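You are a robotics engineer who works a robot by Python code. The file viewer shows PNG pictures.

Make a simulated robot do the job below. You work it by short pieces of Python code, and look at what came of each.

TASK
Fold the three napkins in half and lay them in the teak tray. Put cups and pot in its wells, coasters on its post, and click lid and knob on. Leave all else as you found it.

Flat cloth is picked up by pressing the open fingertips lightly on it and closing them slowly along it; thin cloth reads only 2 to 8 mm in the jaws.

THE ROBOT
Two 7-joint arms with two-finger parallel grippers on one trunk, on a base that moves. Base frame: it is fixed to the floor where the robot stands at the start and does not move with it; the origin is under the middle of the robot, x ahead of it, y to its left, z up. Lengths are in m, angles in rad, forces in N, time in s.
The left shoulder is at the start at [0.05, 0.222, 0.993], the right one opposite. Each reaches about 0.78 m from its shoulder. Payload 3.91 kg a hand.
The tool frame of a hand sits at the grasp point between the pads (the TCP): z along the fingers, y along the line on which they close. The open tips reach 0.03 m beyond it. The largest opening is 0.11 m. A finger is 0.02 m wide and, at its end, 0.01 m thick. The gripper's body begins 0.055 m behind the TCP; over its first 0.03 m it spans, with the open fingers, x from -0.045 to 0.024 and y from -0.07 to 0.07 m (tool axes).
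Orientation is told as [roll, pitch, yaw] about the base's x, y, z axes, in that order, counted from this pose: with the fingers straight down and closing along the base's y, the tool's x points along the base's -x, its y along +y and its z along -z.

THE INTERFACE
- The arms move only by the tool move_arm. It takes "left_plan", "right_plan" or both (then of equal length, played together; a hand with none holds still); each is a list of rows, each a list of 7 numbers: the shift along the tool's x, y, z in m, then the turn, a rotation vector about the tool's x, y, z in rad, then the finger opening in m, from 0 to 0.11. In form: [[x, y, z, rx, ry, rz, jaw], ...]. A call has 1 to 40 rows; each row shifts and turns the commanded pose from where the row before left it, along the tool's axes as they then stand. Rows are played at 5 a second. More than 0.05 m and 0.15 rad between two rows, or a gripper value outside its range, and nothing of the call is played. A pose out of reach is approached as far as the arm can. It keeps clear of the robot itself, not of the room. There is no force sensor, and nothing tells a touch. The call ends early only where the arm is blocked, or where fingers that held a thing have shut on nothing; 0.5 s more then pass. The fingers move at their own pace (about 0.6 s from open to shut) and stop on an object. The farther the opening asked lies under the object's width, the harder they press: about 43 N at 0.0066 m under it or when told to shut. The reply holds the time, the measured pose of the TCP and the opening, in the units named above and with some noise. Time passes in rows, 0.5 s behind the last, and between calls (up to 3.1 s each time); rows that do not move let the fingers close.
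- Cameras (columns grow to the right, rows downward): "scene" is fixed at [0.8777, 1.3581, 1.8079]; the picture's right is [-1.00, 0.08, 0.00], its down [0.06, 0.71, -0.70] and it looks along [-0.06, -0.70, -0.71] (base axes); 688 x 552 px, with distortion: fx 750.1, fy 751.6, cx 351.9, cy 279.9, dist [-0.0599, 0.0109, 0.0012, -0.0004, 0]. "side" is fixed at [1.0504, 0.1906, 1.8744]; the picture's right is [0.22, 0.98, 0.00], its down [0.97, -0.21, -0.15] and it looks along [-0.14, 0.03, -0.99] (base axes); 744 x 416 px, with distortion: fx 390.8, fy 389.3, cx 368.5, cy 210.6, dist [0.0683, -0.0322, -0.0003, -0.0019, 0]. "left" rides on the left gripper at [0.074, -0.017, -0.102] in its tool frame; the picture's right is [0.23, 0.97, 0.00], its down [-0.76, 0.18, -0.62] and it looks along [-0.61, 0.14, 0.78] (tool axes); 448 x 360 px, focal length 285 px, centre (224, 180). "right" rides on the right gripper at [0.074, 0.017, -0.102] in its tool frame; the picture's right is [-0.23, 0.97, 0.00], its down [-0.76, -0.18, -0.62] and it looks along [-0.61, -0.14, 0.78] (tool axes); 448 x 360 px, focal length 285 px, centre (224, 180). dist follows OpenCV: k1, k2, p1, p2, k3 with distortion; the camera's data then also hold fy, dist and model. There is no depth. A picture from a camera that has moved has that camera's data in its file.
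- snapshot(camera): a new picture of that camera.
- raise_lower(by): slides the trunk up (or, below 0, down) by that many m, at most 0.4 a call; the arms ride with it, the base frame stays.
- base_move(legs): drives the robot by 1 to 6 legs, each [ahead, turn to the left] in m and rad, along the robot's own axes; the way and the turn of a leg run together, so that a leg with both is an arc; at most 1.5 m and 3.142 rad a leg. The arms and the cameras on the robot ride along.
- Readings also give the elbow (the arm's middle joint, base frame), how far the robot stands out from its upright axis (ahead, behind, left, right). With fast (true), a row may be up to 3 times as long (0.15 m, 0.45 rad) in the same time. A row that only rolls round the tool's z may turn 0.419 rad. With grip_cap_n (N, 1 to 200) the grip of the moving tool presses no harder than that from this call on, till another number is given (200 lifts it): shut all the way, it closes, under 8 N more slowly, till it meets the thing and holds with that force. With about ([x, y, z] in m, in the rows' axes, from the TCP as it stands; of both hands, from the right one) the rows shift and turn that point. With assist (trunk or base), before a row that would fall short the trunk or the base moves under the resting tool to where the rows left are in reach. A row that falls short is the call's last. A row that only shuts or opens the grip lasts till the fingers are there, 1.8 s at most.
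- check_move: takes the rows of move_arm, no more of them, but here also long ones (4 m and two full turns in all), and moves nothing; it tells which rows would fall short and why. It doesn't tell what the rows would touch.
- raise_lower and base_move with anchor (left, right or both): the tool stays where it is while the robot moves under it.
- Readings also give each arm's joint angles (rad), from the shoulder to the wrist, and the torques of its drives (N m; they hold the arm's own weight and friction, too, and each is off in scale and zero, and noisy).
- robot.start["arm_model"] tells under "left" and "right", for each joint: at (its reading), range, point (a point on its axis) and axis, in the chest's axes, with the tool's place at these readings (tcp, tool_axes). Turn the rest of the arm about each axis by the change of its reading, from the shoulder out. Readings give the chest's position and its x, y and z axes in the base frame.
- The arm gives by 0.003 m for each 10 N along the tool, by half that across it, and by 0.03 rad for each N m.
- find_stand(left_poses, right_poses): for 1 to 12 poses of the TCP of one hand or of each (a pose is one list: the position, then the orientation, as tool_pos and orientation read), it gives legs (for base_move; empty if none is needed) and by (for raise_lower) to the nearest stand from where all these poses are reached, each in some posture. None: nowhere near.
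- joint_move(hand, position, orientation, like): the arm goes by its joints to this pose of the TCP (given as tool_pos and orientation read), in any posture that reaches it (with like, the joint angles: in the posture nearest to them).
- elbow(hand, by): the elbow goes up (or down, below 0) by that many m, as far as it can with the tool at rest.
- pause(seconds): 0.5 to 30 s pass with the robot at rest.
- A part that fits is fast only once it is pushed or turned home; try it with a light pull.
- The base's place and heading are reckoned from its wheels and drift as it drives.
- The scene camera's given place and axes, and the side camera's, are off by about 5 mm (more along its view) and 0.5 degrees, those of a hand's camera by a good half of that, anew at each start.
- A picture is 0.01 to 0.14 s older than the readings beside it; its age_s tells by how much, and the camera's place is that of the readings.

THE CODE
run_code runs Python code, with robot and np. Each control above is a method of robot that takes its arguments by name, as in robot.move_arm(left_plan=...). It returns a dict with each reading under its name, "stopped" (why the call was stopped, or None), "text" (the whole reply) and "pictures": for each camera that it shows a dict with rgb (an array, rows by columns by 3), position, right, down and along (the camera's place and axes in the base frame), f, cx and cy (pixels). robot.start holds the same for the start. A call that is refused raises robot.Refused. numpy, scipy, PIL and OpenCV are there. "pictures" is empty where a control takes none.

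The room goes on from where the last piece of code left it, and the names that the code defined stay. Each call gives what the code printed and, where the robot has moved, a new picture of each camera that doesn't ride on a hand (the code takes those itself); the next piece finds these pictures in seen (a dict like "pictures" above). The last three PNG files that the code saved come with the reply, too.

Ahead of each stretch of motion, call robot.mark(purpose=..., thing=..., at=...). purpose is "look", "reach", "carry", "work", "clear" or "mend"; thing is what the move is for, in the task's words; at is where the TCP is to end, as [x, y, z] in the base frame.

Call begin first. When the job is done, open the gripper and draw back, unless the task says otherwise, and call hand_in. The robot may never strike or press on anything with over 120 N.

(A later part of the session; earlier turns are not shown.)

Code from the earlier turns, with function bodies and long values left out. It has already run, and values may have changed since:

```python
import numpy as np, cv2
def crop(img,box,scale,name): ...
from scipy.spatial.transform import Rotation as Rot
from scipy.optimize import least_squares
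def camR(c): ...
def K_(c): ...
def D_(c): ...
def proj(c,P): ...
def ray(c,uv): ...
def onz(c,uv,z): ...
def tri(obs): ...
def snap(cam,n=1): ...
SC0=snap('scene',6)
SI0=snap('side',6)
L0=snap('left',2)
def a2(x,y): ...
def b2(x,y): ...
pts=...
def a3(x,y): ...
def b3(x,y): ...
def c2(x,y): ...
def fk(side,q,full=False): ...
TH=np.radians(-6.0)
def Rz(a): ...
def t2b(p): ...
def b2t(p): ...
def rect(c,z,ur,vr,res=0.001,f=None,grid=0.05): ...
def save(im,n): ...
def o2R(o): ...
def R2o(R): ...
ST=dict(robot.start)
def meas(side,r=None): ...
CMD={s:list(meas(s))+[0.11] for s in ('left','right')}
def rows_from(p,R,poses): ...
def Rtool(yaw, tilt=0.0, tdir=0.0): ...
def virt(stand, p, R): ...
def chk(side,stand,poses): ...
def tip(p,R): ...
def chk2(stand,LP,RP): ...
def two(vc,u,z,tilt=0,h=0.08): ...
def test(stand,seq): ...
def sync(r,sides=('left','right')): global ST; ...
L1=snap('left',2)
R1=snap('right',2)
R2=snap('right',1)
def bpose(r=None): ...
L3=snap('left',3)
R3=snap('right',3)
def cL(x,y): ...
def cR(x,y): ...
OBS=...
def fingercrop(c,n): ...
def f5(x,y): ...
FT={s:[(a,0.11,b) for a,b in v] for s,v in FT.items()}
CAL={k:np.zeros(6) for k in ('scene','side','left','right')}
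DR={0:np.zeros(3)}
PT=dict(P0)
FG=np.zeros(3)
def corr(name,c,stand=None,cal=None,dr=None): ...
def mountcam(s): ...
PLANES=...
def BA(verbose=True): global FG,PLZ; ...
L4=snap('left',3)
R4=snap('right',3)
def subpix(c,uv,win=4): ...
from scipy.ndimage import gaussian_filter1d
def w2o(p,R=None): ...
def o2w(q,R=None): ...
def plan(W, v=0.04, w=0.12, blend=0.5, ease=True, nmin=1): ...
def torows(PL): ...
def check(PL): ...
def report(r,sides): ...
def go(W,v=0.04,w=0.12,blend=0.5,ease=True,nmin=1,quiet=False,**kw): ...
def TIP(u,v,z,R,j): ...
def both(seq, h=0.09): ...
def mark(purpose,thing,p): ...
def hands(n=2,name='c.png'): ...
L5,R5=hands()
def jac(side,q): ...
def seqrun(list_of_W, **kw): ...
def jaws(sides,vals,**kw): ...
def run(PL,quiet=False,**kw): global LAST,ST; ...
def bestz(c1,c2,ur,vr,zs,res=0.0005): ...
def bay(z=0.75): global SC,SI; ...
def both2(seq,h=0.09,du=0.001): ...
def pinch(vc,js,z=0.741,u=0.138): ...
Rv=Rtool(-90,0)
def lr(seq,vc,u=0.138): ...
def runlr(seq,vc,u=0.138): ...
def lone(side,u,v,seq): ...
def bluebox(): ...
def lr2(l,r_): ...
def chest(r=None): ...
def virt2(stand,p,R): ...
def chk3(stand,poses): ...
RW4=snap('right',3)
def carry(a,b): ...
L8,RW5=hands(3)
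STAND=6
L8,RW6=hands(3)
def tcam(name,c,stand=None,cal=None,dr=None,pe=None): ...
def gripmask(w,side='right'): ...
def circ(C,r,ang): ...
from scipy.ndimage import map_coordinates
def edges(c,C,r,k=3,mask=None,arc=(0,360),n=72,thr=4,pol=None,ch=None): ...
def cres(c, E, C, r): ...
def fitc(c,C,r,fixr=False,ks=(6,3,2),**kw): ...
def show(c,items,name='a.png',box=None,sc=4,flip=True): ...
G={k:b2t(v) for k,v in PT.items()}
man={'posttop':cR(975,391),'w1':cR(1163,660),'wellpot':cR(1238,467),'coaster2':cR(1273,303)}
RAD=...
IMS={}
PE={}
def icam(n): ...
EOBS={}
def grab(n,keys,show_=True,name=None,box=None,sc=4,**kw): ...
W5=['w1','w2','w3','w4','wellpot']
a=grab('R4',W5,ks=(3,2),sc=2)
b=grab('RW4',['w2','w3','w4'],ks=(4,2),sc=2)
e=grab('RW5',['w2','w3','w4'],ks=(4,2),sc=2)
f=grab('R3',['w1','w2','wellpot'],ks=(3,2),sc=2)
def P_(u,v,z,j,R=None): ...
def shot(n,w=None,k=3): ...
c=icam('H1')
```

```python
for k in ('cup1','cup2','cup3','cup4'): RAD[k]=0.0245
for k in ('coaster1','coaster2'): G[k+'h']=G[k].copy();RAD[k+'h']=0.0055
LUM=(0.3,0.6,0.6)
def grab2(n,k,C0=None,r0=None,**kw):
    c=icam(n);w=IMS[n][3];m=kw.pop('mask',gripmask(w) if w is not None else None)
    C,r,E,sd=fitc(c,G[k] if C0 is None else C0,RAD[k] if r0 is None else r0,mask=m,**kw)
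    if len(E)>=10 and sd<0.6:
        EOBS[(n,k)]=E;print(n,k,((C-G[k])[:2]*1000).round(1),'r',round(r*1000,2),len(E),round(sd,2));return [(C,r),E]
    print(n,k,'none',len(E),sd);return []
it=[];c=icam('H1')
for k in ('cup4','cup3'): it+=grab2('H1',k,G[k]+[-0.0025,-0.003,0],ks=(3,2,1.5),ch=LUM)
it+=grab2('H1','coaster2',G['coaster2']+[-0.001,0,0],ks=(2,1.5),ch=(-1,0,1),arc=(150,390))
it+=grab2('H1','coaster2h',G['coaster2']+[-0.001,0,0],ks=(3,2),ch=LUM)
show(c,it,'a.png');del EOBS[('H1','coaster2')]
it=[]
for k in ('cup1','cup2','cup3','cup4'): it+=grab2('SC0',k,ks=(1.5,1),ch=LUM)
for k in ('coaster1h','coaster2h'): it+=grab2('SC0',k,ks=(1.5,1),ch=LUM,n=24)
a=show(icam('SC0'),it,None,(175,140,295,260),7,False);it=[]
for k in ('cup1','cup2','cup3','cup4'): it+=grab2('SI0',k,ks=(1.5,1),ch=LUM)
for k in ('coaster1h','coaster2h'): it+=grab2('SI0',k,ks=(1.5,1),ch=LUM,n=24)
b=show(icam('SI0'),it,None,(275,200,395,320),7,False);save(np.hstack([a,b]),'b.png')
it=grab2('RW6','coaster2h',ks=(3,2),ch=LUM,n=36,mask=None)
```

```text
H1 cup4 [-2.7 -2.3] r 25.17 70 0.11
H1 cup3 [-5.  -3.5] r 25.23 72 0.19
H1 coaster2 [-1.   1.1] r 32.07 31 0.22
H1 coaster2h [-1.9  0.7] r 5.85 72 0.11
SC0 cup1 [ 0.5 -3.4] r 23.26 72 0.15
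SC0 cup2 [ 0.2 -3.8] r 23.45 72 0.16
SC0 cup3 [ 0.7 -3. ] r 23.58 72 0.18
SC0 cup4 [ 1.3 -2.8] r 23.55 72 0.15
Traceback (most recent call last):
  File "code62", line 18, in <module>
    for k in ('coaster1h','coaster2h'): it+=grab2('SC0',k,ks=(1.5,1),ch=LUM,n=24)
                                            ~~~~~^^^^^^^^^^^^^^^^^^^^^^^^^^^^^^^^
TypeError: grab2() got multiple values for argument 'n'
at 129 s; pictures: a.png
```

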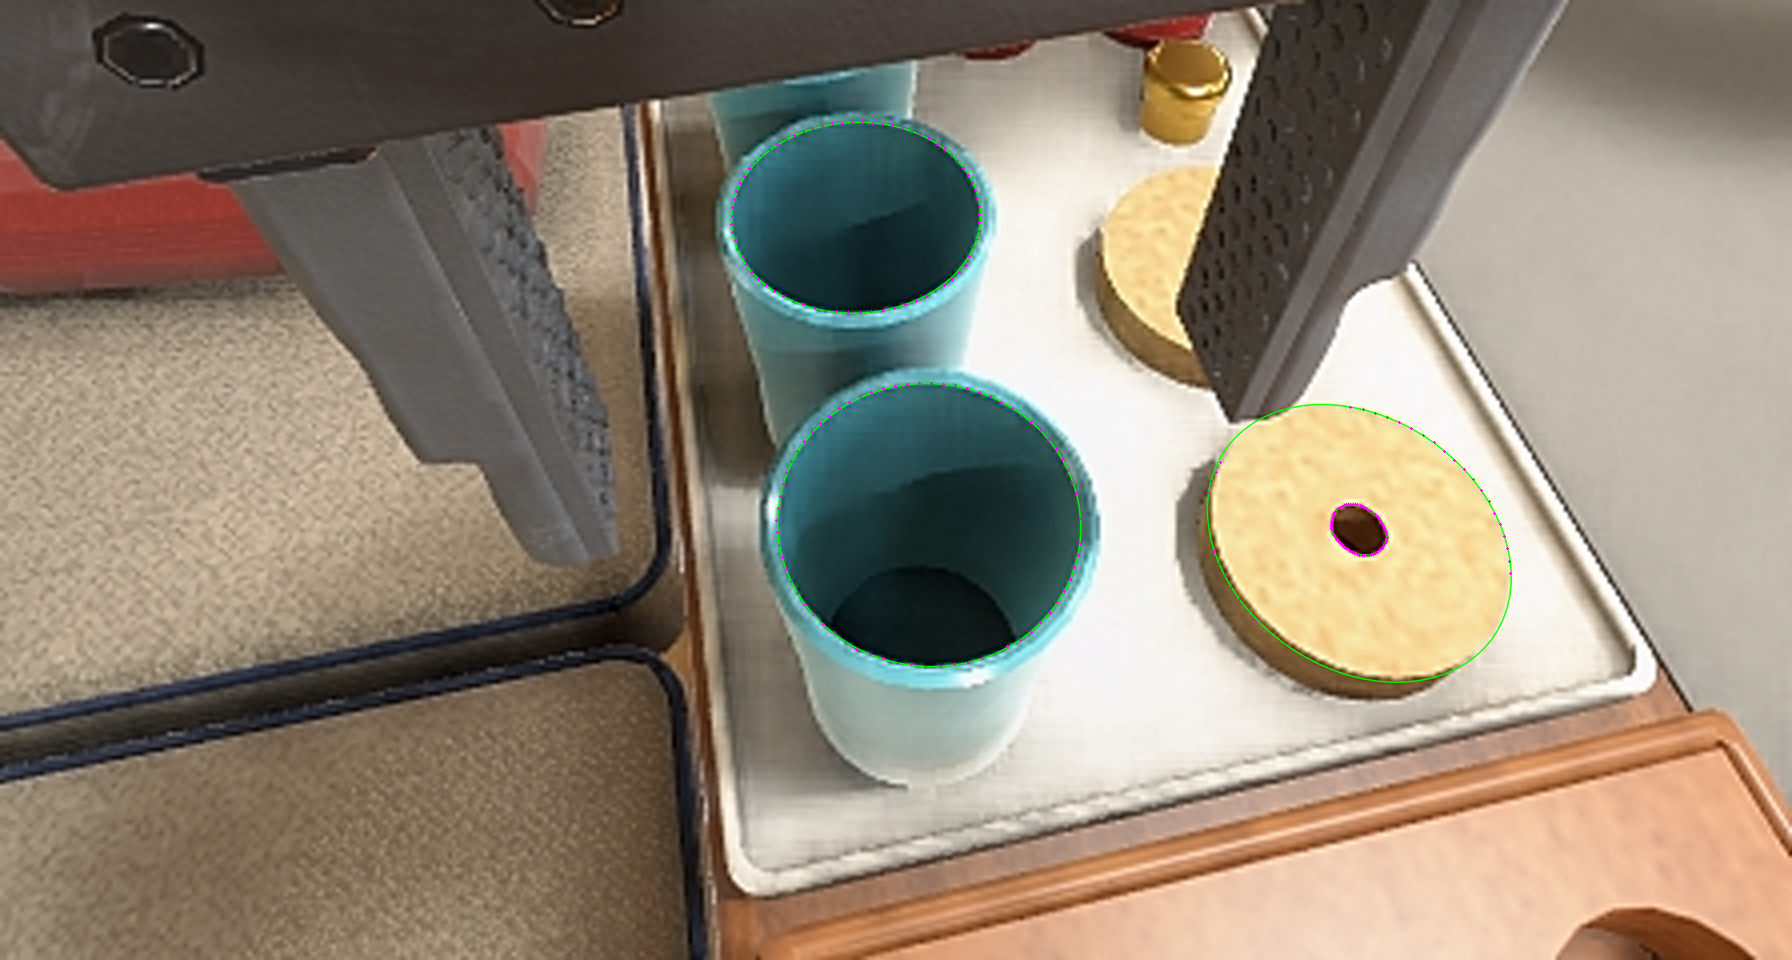

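```python
def grab2(im_,k,C0=None,r0=None,**kw):
    c=icam(im_);w=IMS[im_][3];m=kw.pop('mask',gripmask(w) if w is not None else None)
    C,r,E,sd=fitc(c,G[k] if C0 is None else C0,RAD[k] if r0 is None else r0,mask=m,**kw)
    if len(E)>=10 and sd<0.6:
        EOBS[(im_,k)]=E;print(im_,k,((C-G[k])[:2]*1000).round(1),'r',round(r*1000,2),len(E),round(sd,2));return [(C,r),E]
    print(im_,k,'none',len(E),sd);return []
it=[]
for k in ('cup1','cup2','cup3','cup4'): it+=grab2('SC0',k,G[k]+[0.0005,-0.003,0],0.0235,ks=(1.5,1),ch=LUM)
for k in ('coaster1h','coaster2h'): it+=grab2('SC0',k,ks=(1.5,1),ch=LUM,n=24)
a=show(icam('SC0'),it,None,(175,140,295,260),7,False);it=[]
for k in ('cup1','cup2','cup3','cup4'): it+=grab2('SI0',k,ks=(1.5,1),ch=LUM)
for k in ('coaster1h','coaster2h'): it+=grab2('SI0',k,ks=(1.5,1),ch=LUM,n=24)
b=show(icam('SI0'),it,None,(275,200,395,320),7,False);save(np.hstack([a,b]),'b.png')
it=grab2('RW6','coaster2h',ks=(3,2),ch=LUM,n=36,mask=None)
# point observations by image name
for nme,rec,st in (('L0',L0,0),('L1',L1,0),('L3',L3,3),('L4',L4,4),('L5',L5,4),('R1',R1,0),('R2',R2,2),('R5',R5,4)): IMS[nme]=('left' if nme[0]=='L' else 'right',rec,st,None)
byid={id(v[1]):k for k,v in IMS.items()}
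POBS=[(byid[id(o[1])],o[3],o[4],o[5]) for o in OBS if o[3] in PLANES['nap']]
POBS+=[('SC0','posttop',np.array(pts['posttop'][0]),0.8),('SI0','posttop',np.array(pts['posttop'][1]),0.3)]
ZG={k:'nap' for k in PLANES['nap']};ZG.update({k:'well' for k in W5});ZG.update({k:'cup' for k in PLANES['cup']});ZG.update(coaster1h='co',coaster2h='co')
RG={k:'well' for k in W5[:4]};RG.update({k:'cup' for k in PLANES['cup']});RG.update(coaster1h='coh',coaster2h='coh')
SAMEXY={}
def BA2(verbose=True):
    global FG
    keys=sorted({k for _,k in EOBS}|{o[1] for o in POBS});ims=sorted({n for n,_ in EOBS}|{o[0] for o in POBS})
    X={}
    for k in CAL: X['cal',k]=CAL[k]
    for s in sorted({IMS[n][2] for n in ims}-{None,0}): X['dr',s]=DR[s]
    X['fg',0]=FG
    for k in keys:
        X['xy',SAMEXY.get(k,k)]=G[SAMEXY.get(k,k)][:2];X['z',ZG.get(k,k)]=G[k][2:]
        if any(k==b for _,b in EOBS): X['r',RG.get(k,k)]=np.array([RAD[k]])
    for n in ims:
        if IMS[n][0] in('left','right'): X['pe',n]=PE.get(n,np.zeros(6))
    sl={};i=0
    for k,v in X.items(): sl[k]=slice(i,i+len(v));i+=len(v)
    x0=np.concatenate([np.array(v,float) for v in X.values()])
    def pt(x,k): return np.r_[x[sl['xy',SAMEXY.get(k,k)]],x[sl['z',ZG.get(k,k)]]]
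    blocks=[]
    def camdeps(n):
        nm,rec,st,w=IMS[n];return [('cal',nm)]+([('dr',st)] if st not in(None,0) else [])+([('pe',n)] if ('pe',n) in sl else [])
    def cam(x,n):
        nm,rec,st,w=IMS[n];return tcam(nm,rec,st,x[sl['cal',nm]],x[sl['dr',st]] if st not in(None,0) else None,x[sl['pe',n]] if ('pe',n) in sl else None)
    for (n,k),E in EOBS.items():
        E=E[::max(1,len(E)//24)]
        def f(x,n=n,k=k,E=E):
            e=cres(cam(x,n),E,pt(x,k),x[sl['r',RG.get(k,k)]][0]);lam=0.6 if IMS[n][0]=='right' else 0.92
            return (e-lam*e.mean())/(0.25*np.sqrt(len(E)/8))
        blocks.append(((n,k),f,camdeps(n)+[('xy',SAMEXY.get(k,k)),('z',ZG.get(k,k)),('r',RG.get(k,k))]))
    for n,k,uv,sg in POBS: blocks.append(((n,k),lambda x,n=n,k=k,uv=uv,sg=sg:(proj(cam(x,n),pt(x,k))[0]-uv)/sg,camdeps(n)+[('xy',SAMEXY.get(k,k)),('z',ZG.get(k,k))]))
    for s in FT:
        def f(x,s=s):
            fg=x[sl['fg',0]];c=corr(s,mountcam(s),None,x[sl['cal',s]])
            return ((proj(c,[(a[0]*(0.01+fg[0]),a[1]*(w/2+fg[1]),0.03+fg[2]) for a,w,b in FT[s]])-np.array([b for a,w,b in FT[s]]))/0.8).ravel()
        blocks.append((('ft',s),f,[('cal',s),('fg',0)]))
    for k in X:
        sg={'cal':np.r_[.005,.005,.01,[.009]*3] if k[1] in('scene','side') else np.r_[.003,.003,.005,[.005]*3],'dr':np.array([.04,.04,.04]),'fg':np.array([.001]*3),'pe':np.r_[[.0005]*3,[.0022]*3]}.get(k[0])
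        if sg is not None: blocks.append((k,lambda x,k=k,sg=sg:x[sl[k]]/sg,[k]))
    blocks.append((('touch',0),lambda x:(x[sl['z','nap']]-0.743)/0.0007,[('z','nap')]))
    x=x0.copy()
    for itn in range(6):
        rs=[];Js=[]
        for nm,f,deps in blocks:
            r0=f(x);J=np.zeros((len(r0),len(x)))
            for dk in deps:
                for j in range(sl[dk].start,sl[dk].stop):
                    y=x.copy();y[j]+=1e-6;J[:,j]=(f(y)-r0)/1e-6
            w=1/np.sqrt(np.sqrt(1+(r0/2)**2));rs.append(r0*w);Js.append(J*w[:,None])
        J=np.vstack(Js);rr=np.concatenate(rs);Hh=J.T@J+np.eye(len(x))*1e2
        dx=-np.linalg.solve(Hh,J.T@rr);x+=dx
        if np.abs(dx).max()<2e-5: break
    sd=np.sqrt(np.diag(np.linalg.inv(Hh)))
    for k in X:
        if k[0]=='cal': CAL[k[1]]=x[sl[k]].copy()
        if k[0]=='dr': DR[k[1]]=x[sl[k]].copy()
        if k[0]=='pe': PE[k[1]]=x[sl[k]].copy()
    FG=x[sl['fg',0]].copy()
    for k in keys:
        G[k]=pt(x,k)
        if ('r',RG.get(k,k)) in sl: RAD[k]=x[sl['r',RG.get(k,k)]][0]
    print('chi2',round(rr@rr,1),len(rr),itn)
    if verbose:
        print('right',(CAL['right'][:3]*1000).round(2),np.degrees(CAL['right'][3:]).round(2),(sd[sl['cal','right']]*1000).round(2),'fg',FG.round(4),'dr',DR[STAND].round(4))
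        for k in keys:
            if ZG.get(k)!='nap': print(k,G[k].round(4),'r',round(RAD.get(k,0),4),'sdz',sd[sl['z',ZG.get(k,k)]].round(4))
        for n in ims:
            if n in PE and IMS[n][2]==STAND: print(n,(PE[n][:3]*1000).round(2),np.degrees(PE[n][3:]).round(2))
        for nm,f,deps in blocks:
            e=f(x)
            if e@e>12: print('big',nm,round(e@e,1))
BA2()
```

```text
SC0 cup1 [ 0.5 -3.4] r 23.27 72 0.15
SC0 cup2 [ 0.2 -3.8] r 23.45 72 0.17
SC0 cup3 [ 0.7 -3. ] r 23.58 72 0.18
SC0 cup4 [ 1.3 -2.7] r 23.55 72 0.15
SC0 coaster1h [0.4 0.6] r 4.96 24 0.05
SC0 coaster2h [0.3 0.5] r 4.95 24 0.04
SI0 cup1 [-1.3  0.8] r 24.03 72 0.14
SI0 cup2 [-2.3 -0.2] r 24.69 72 0.22
SI0 cup3 [-2.1  0.1] r 24.58 69 0.29
SI0 cup4 [-1.   0.4] r 24.67 72 0.24
SI0 coaster1h [-0.4 -0.4] r 5.53 24 0.06
SI0 coaster2h [-0.1 -0.3] r 5.37 24 0.06
RW6 coaster2h [-3.3 -0.1] r 5.91 36 0.05
chi2 148.6 1406 3
right [ 2.68 -1.46  1.52] [-0.15  0.14 -0.33] [0.37 0.59 0.86 1.92 2.08 1.86] fg [-0.0007  0.0003 -0.0011] dr [-0.0001  0.0096  0.0301]
coaster1h [0.3346 0.1587 0.7615] r 0.0058 sdz [0.0008]
coaster2h [0.3348 0.2366 0.7615] r 0.0058 sdz [0.0008]
cup1 [0.4339 0.0441 0.8233] r 0.0247 sdz [0.0009]
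cup2 [0.4336 0.1097 0.8233] r 0.0247 sdz [0.0009]
cup3 [0.4339 0.1756 0.8233] r 0.0247 sdz [0.0009]
cup4 [0.4342 0.2414 0.8233] r 0.0247 sdz [0.0009]
posttop [0.4199 0.3359 0.8181] r 0.004 sdz [0.001]
w1 [0.3369 0.4112 0.77  ] r 0.0262 sdz [0.0008]
w2 [0.3372 0.481  0.77  ] r 0.0262 sdz [0.0008]
w3 [0.4228 0.4109 0.77  ] r 0.0262 sdz [0.0008]
w4 [0.423  0.4807 0.77  ] r 0.0262 sdz [0.0008]
wellpot [0.3279 0.3363 0.77  ] r 0.0222 sdz [0.0008]
H1 [-0.31 -0.05 -0.06] [-0.04  0.02 -0.01]
RW6 [0.31 0.05 0.06] [ 0.   -0.03  0.06]
big ('SI0', 'cup3') 12.6
big ('ft', 'right') 16.6
at 129 s; pictures: b.png
```

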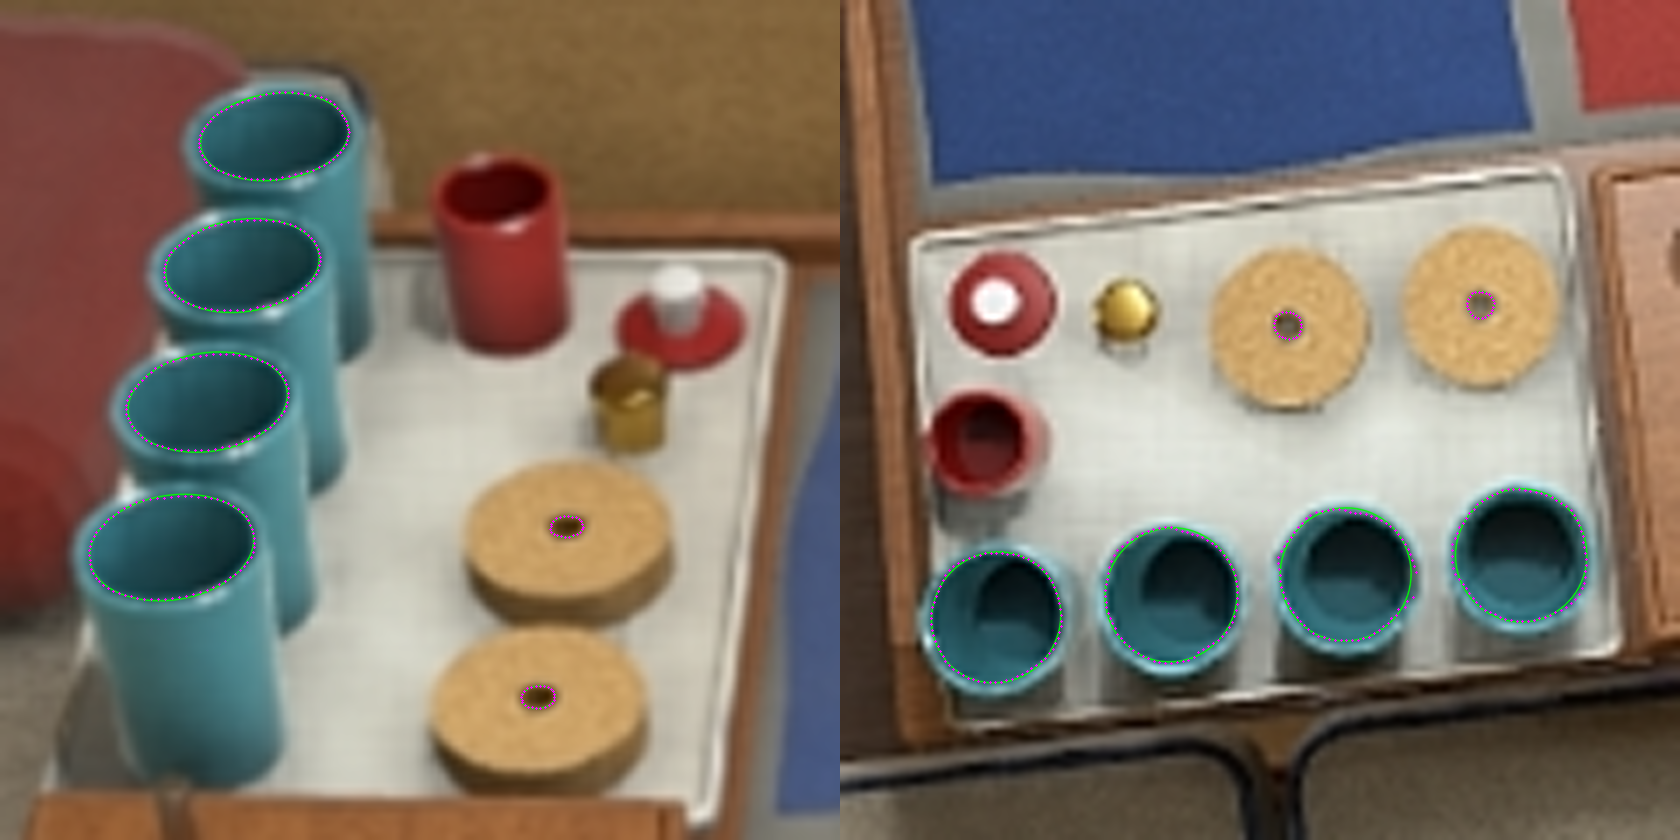

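```python
c=icam('H1');it=[]
for z in (0.7425,0.7445):
    C,r_,E,sd=fitc(c,np.r_[G['cup4'][:2],z],0.024,ks=(2,1.5),arc=(20,170));print(z,C-np.r_[G['cup4'][:2],z],r_,sd)
it+=[(np.r_[G['cup4'][:2],0.7435],0.024,(255,0,0)),(G['cup4']-[0,0,0.001],0.0275,(255,0,0)),(np.r_[G['coaster2h'][:2],0.7435],0.0315,(255,0,0)),(G['coaster2h'],0.0315,(0,255,0))]
a=show(c,it,None,(60,30,270,160),6)
c=icam('RW6');it=[]
for z in (0.746,0.748,0.750):
    C,r_,E,sd=fitc(c,np.r_[G['w1'][:2],z],RAD['w1'],ks=(2,1.5),arc=(240,400));print(z,C-np.r_[G['w1'][:2],z],r_,sd,len(E))
it=[(np.r_[G[k][:2],0.748],RAD[k]) for k in ('w1','w3','wellpot')]+[(np.r_[G['posttop'][:2],0.77],0.0045),(np.r_[G['cup4'][:2],0.7435],0.024,(255,0,0))]
save(a,'a.png');show(c,it,'b.png',(230,0,448,220),5);
```

```text
0.7425 [-0.00036253 -0.00184622  0.        ] 0.024740710989940705 0.18513152721806883
0.7445 [-0.00013475 -0.00103615  0.        ] 0.024401464965693235 0.1670155786247285
0.746 [ 0.00122594 -0.00075296  0.        ] 0.026471664871874738 0.1982480311833359 28
0.748 [ 0.00049269 -0.00052433  0.        ] 0.026252837412745915 0.19958694722508966 28
0.75 [-0.00023066 -0.00029951  0.        ] 0.026025063508401006 0.1983808451978526 28
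at 129 s; pictures: a.png, b.png
```

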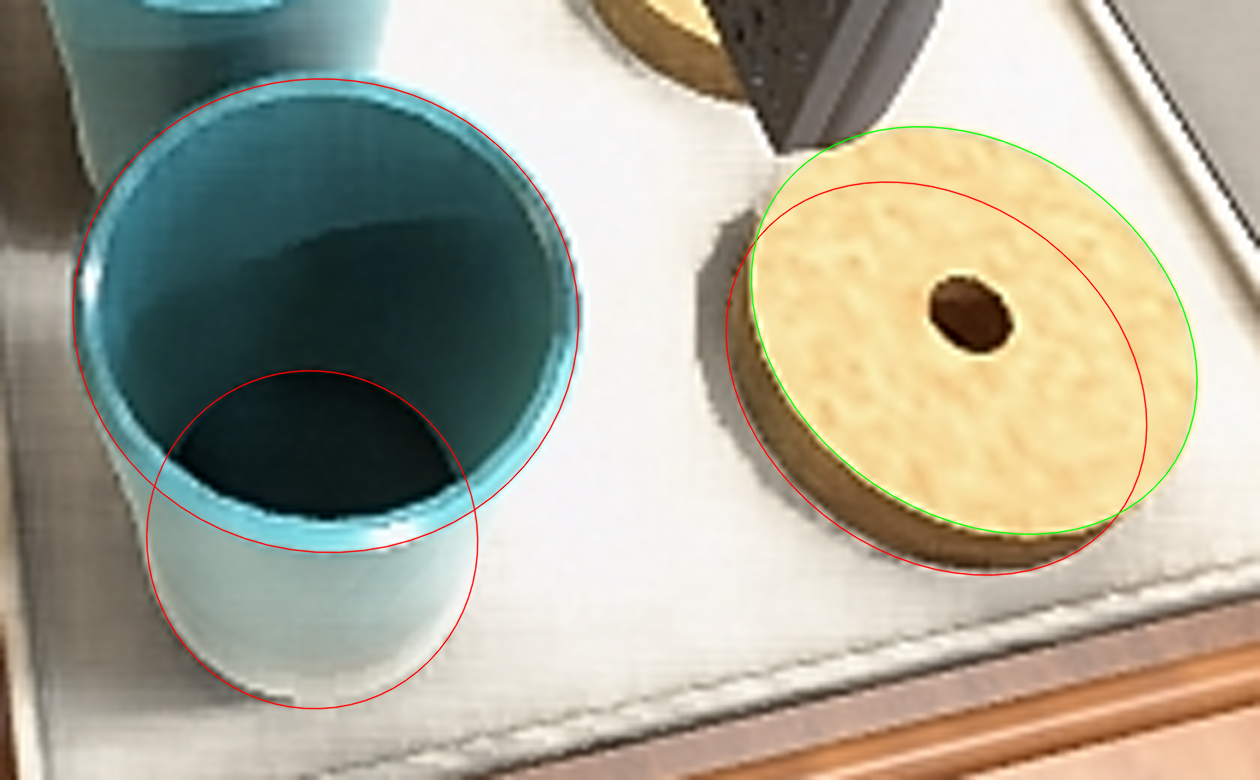

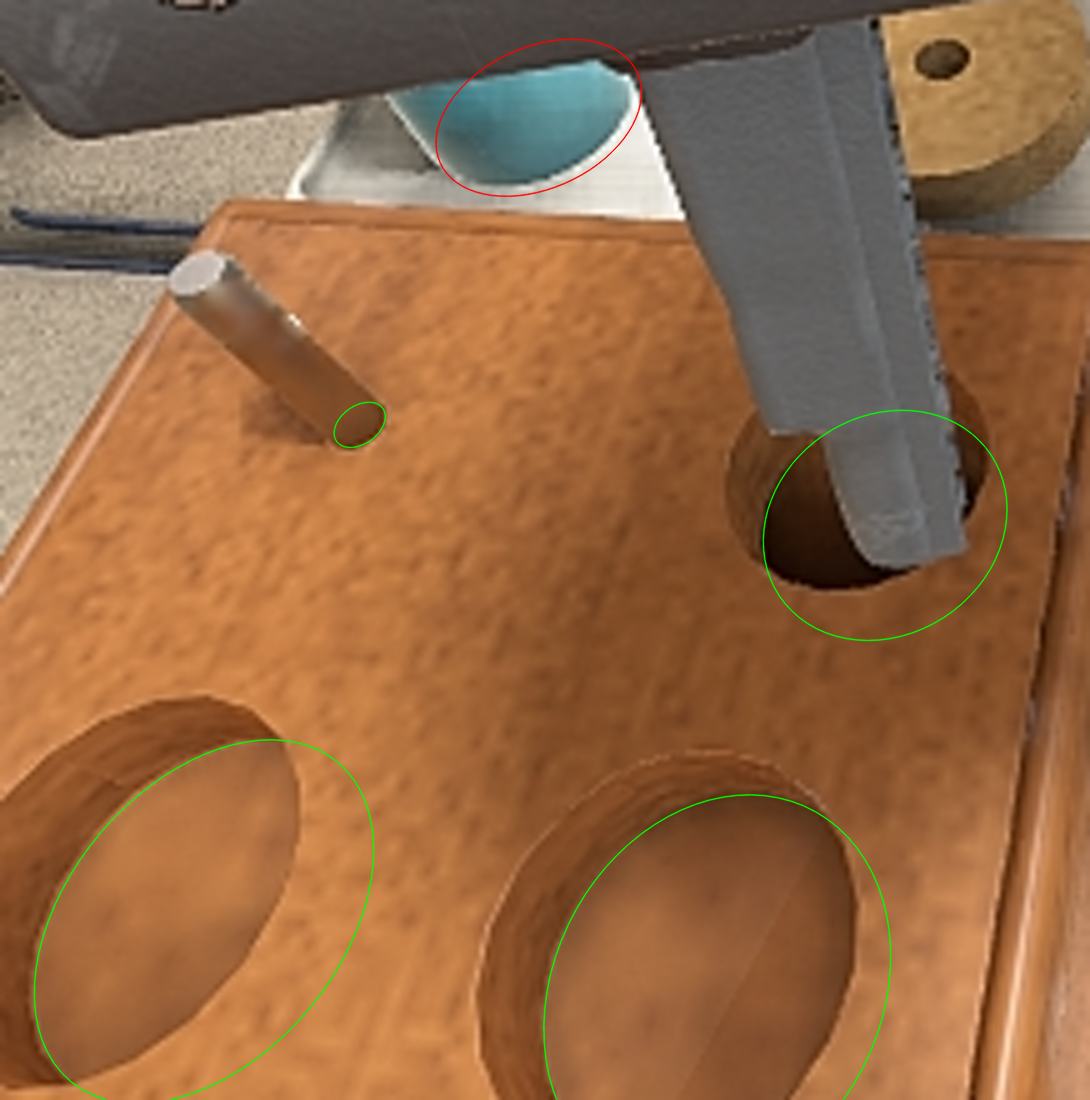

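```python
def tool(r=None):
    return o2w(*meas('right',r))
C=G['cup4']
r=go({'right':[P_(C[0],C[1],0.865,0.074),P_(C[0],C[1],0.815,0.072)]},v=0.03)
shot('H2');it=grab2('H2','cup4',ks=(3,2),ch=LUM);a=show(icam('H2'),it,None,(100,0,370,240),3)
r=jaws(('right',),[0.045],grip_cap_n=12)
shot('G4');c=icam('G4');Cc,rr_,E,sd=fitc(c,G['cup4'],RAD['cup4'],ks=(3,2),ch=LUM,mask=gripmask(ST['right_gripper_width']));print((Cc-G['cup4'])*1000,rr_,len(E),sd,(Cc-tool()[0])*1000)
save(np.hstack([a,show(c,[(Cc,rr_),E],None,(100,0,370,240),3)]),'a.png')
```

```text
right at [0.4347 0.2416 0.8147] err mm [ 0.5  0.2 -0.3] rot [-0.02 -0.11  0.15] jaw 0.0719 q [1.854, 2.243, -1.883, 1.243, -1.709, 1.429, -0.988] tq [-3.81, -2.48, 4.52, 0.38, 0.0, 0.14, -0.12]
t 129.7 chest [0.3733, 0.2336, 1.101] stopped None
H2 cup4 none 4 0.17936657268763528
right at [0.4346 0.2415 0.8148] err mm [ 0.4  0.1 -0.2] rot [-0.02 -0.11  0.15] jaw 0.0451 q [1.854, 2.244, -1.883, 1.244, -1.709, 1.429, -0.988] tq [-3.69, -3.01, 4.61, 0.27, 0.0, 0.17, -0.08]
t 131.7 chest [0.3733, 0.2336, 1.1009] stopped None
[0. 0. 0.] 0.024689469107407425 2 9 [-0.44056513 -0.13507327  8.494734  ]
at 132 s; pictures: scene, side, a.png
```

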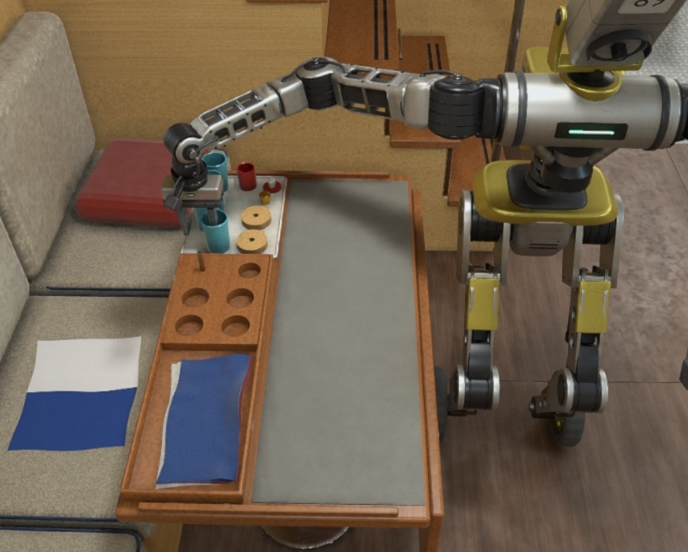

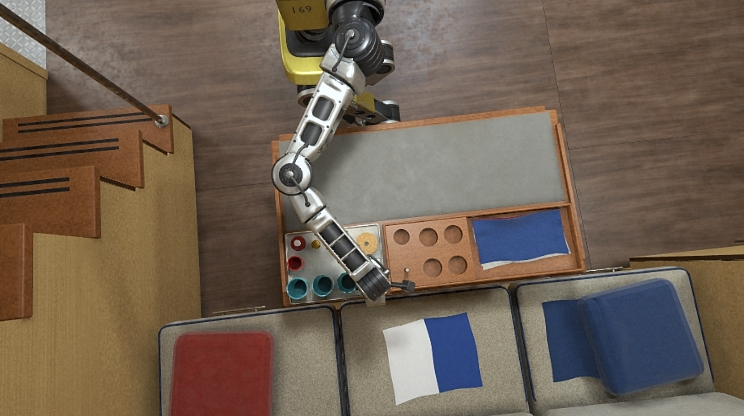

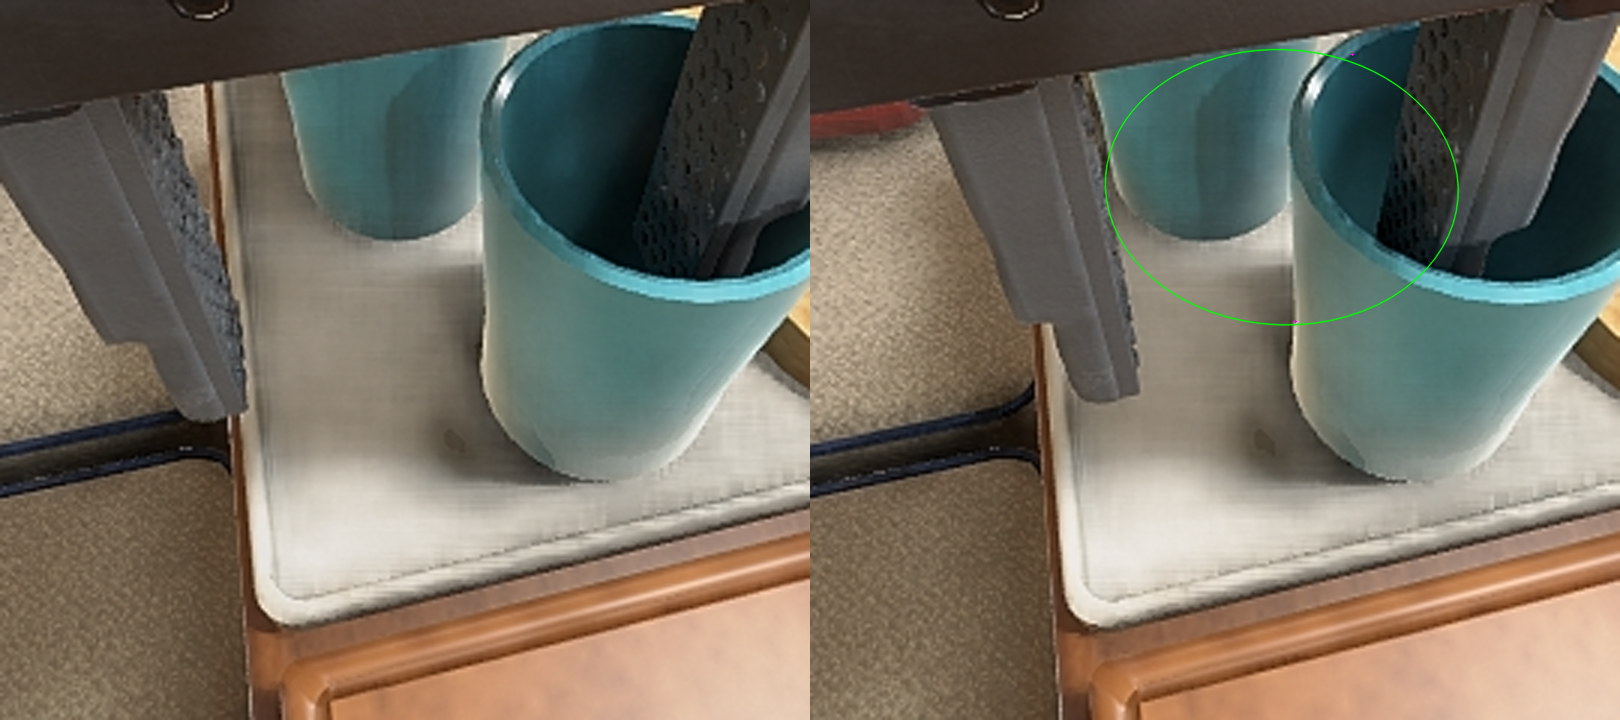

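```python
c=icam('G4');m=gripmask(0.045)
Cc,rr_,E,sd=fitc(c,G['cup4']+[-0.035,0.0,0],RAD['cup4'],ks=(10,6,3,2),ch=LUM,mask=m,fixr=True);print(Cc,rr_,len(E),sd)
a=show(c,[(Cc,rr_),E],'a.png')
SC=snap('scene',4);SI=snap('side',3)
save(cv2.resize(np.hstack([SC0['rgb'][140:350,150:300],SC['rgb'][140:350,150:300]]),None,fx=5,fy=5,interpolation=cv2.INTER_CUBIC),'b.png')
```

```text
[0.40449543 0.24179439 0.82329473] 0.024689469107407425 32 0.25879553324822197
at 132 s; pictures: a.png, b.png
```

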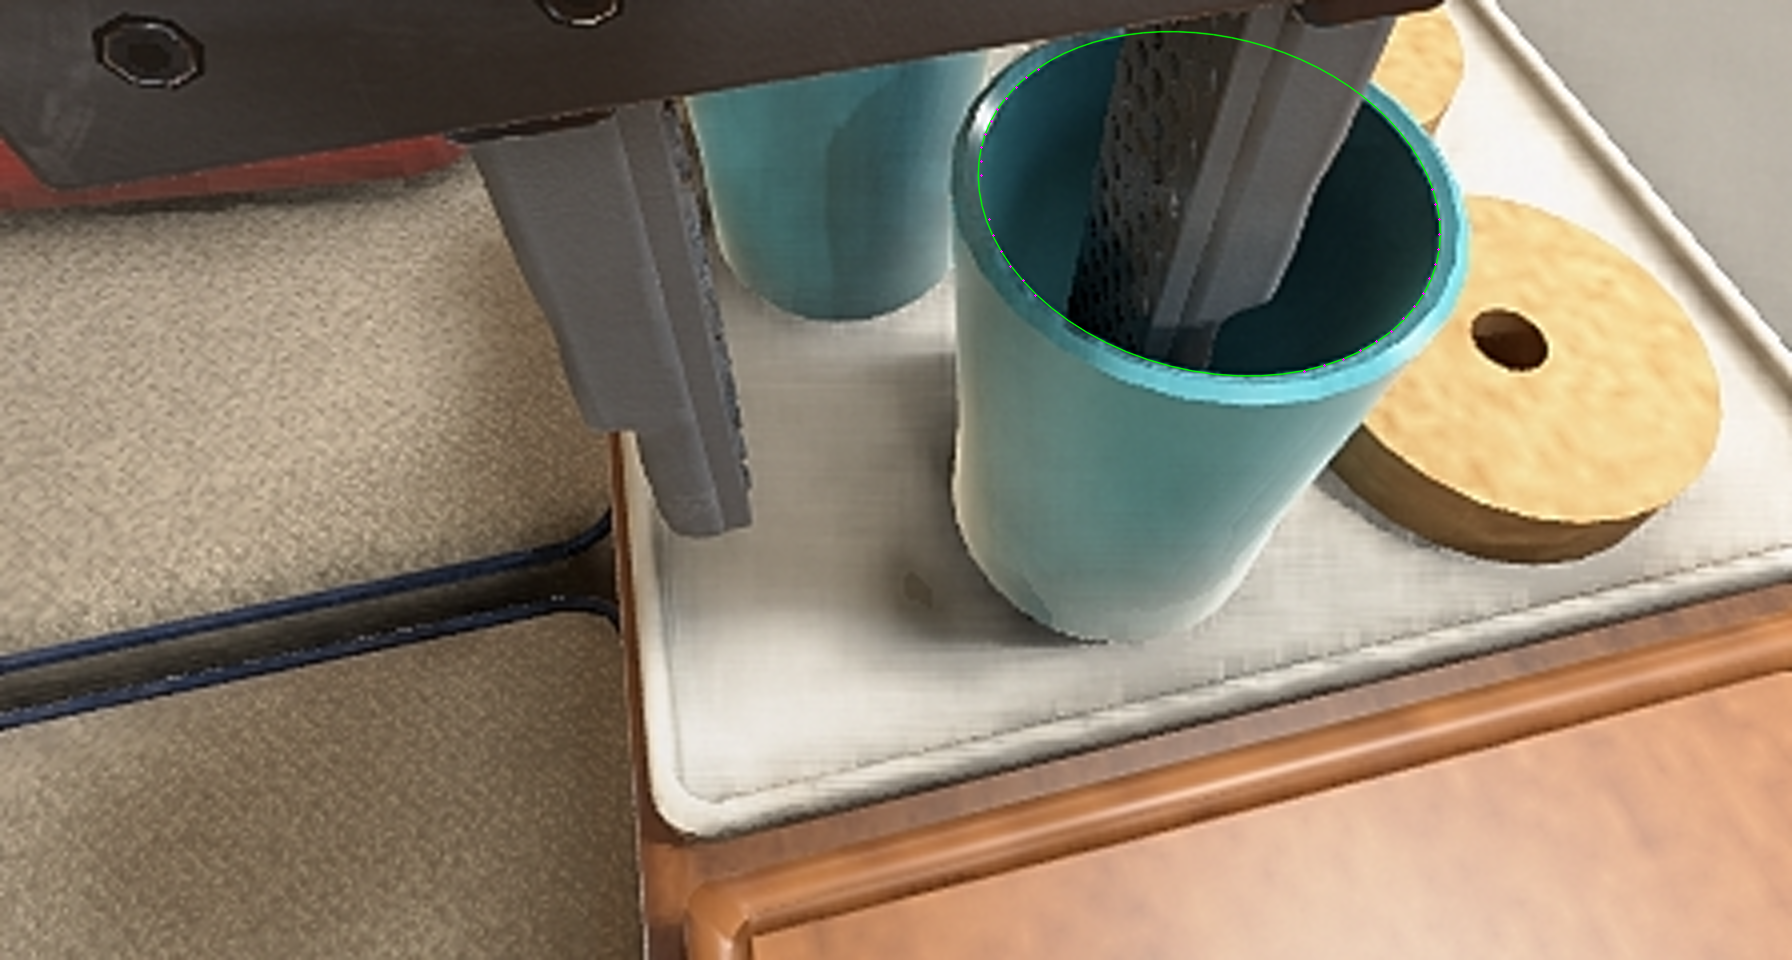

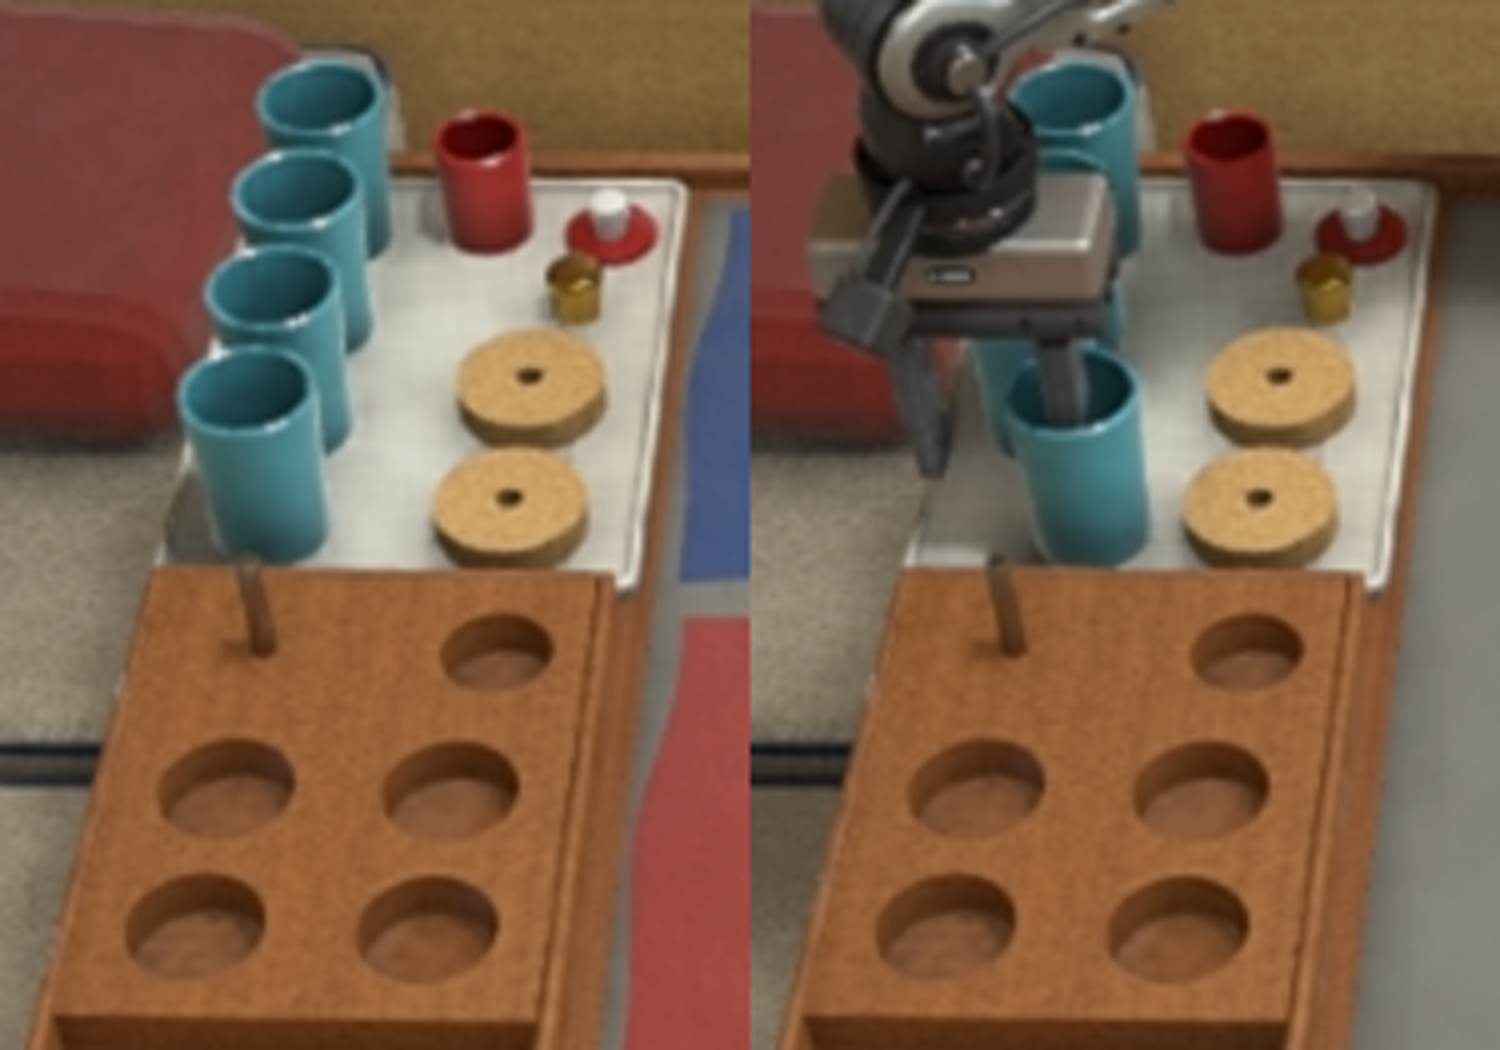

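```python
G['cup4n']=Cc.copy();RAD['cup4n']=RAD['cup4'];ZG['cup4n']='cup';RG['cup4n']='cup'
def locate(nm,k,ks=(8,4,2),ch=LUM,fixr=True,store=True,**kw):
    c=icam(nm);C,r_,E,sd=fitc(c,G[k],RAD[k],ks=ks,ch=ch,mask=gripmask(IMS[nm][3]),fixr=fixr,**kw)
    print(nm,k,'offset mm',((C-G[k])[:2]*1000).round(1),'r',round(r_*1000,2),'n',len(E),'sd',round(sd,2),'from tool',((C-tool()[0])*1000).round(1))
    ok=len(E)>=20 and sd<0.5
    if ok and store and np.linalg.norm(C-G[k])<0.002: EOBS[(nm,k)]=E
    return C,ok,[(C,r_),E]
mark('mend','cup',[Cc[0],Cc[1],0.815])
p=tool()[0]
r=go({'right':[P_(p[0],p[1],0.862,0.046),P_(Cc[0],Cc[1],0.866,0.074)]},v=0.025,blend=0.3)
shot('H3');C,ok,it=locate('H3','cup4n');show(icam('H3'),it,'a.png');
```

```text
right at [0.4047 0.2422 0.8661] err mm [0.2 0.4 0.1] rot [ 0.08 -0.3   0.04] jaw 0.0739 q [1.751, 2.339, -1.705, 1.468, -1.696, 1.55, -0.885] tq [-4.53, -2.16, 4.77, 0.44, 0.08, 0.21, -0.03]
t 133.2 chest [0.3733, 0.2336, 1.1007] stopped None
H3 cup4n offset mm [-0.4  0.4] r 24.69 n 70 sd 0.15 from tool [ -0.7  -0.1 -42.8]
at 133 s; pictures: scene, side, a.png
```

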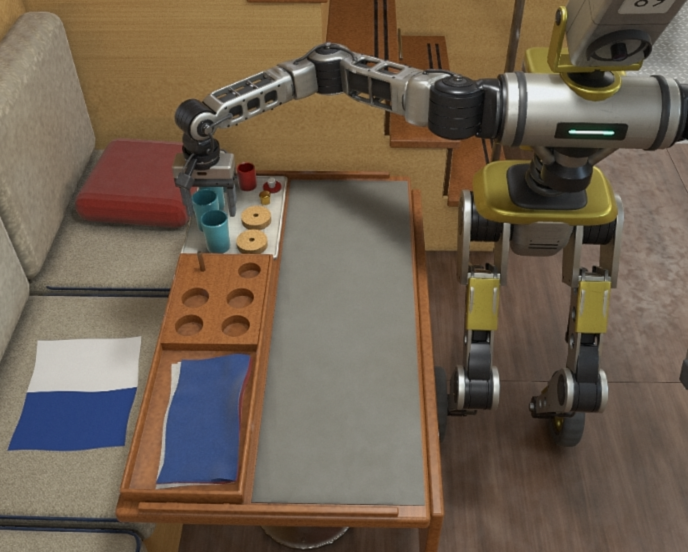

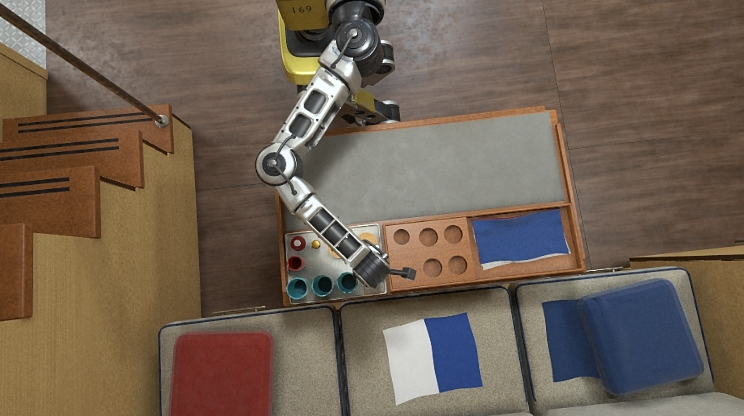

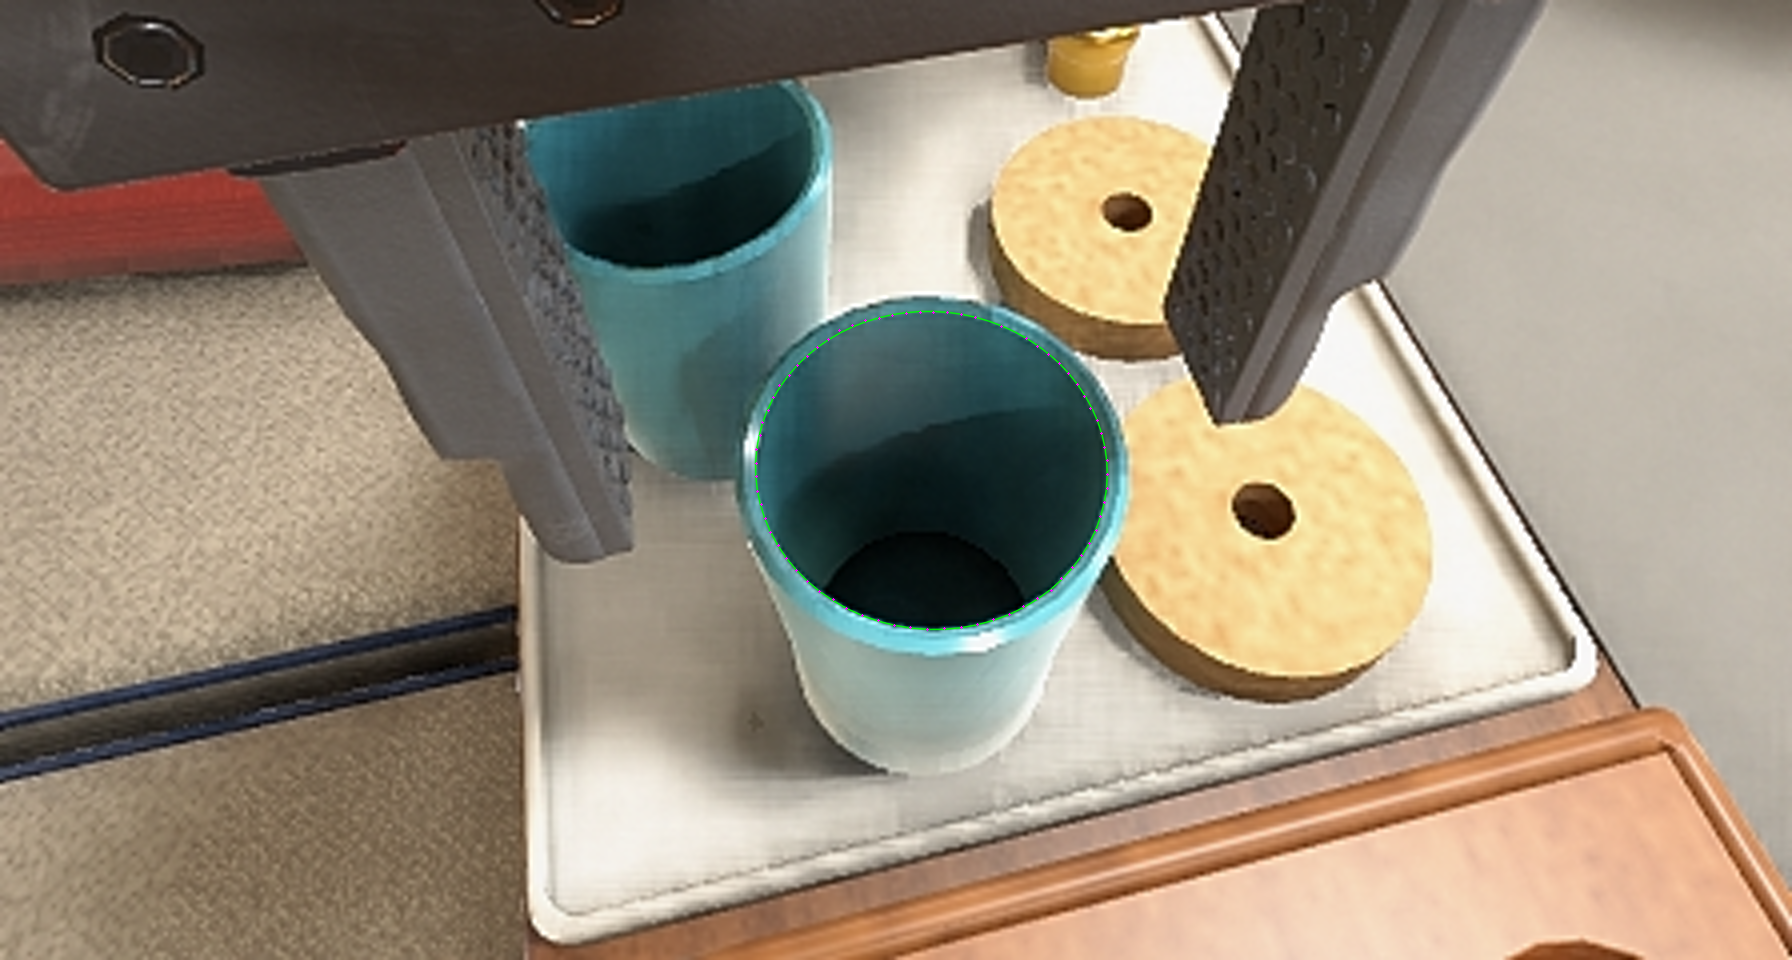

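```python
grab2('H3','coaster1h',ks=(3,2),ch=LUM,n=36);grab2('H3','coaster2h',ks=(3,2),ch=LUM,n=36)
def off():  # measured minus commanded, table frame
    return tool()[0]-o2w(CMD['right'][0])
def takecup(k,C,nm):
    o=off()
    go({'right':[P_(C[0]-o[0],C[1]-o[1],0.815,0.072)]},v=0.025,quiet=True)
    shot(nm+'a');C2,ok,it=locate(nm+'a',k)
    a=show(icam(nm+'a'),it,None,(100,0,370,240),3)
    if not ok or np.linalg.norm((C2-tool()[0])[:2])>0.004: save(a,'a.png');raise RuntimeError('cup not between the fingers')
    jaws(('right',),[0.044],grip_cap_n=12)
    shot(nm+'b');C3,ok,it=locate(nm+'b',k,store=False)
    save(np.hstack([a,show(icam(nm+'b'),it,None,(100,0,370,240),3)]),'a.png')
    return C3-tool()[0]
mark('reach','cup',[C[0],C[1],0.815])
HOFF=takecup('cup4n',C,'T4')
```

```text
H3 coaster1h [-0.3  0.7] r 5.78 36 0.06
H3 coaster2h [-0.2  0.3] r 5.88 36 0.09
T4a cup4n offset mm [-0.5  0.6] r 24.69 n 35 sd 0.29 from tool [-0.6  0.   8.6]
right at [0.4045 0.2426 0.8147] err mm [ 0.7  0.9 -0.3] rot [ 0.08 -0.24  0.04] jaw 0.0552 q [1.831, 2.334, -1.871, 1.424, -1.733, 1.433, -0.895] tq [-4.12, -2.79, 4.62, 0.23, 0.02, 0.19, -0.08]
t 135.8 chest [0.3732, 0.2335, 1.1014] stopped None
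T4b cup4n offset mm [1.5 0.1] r 24.69 n 36 sd 0.17 from tool [ 1.5 -0.7  8.6]
at 136 s; pictures: scene, side, a.png
```

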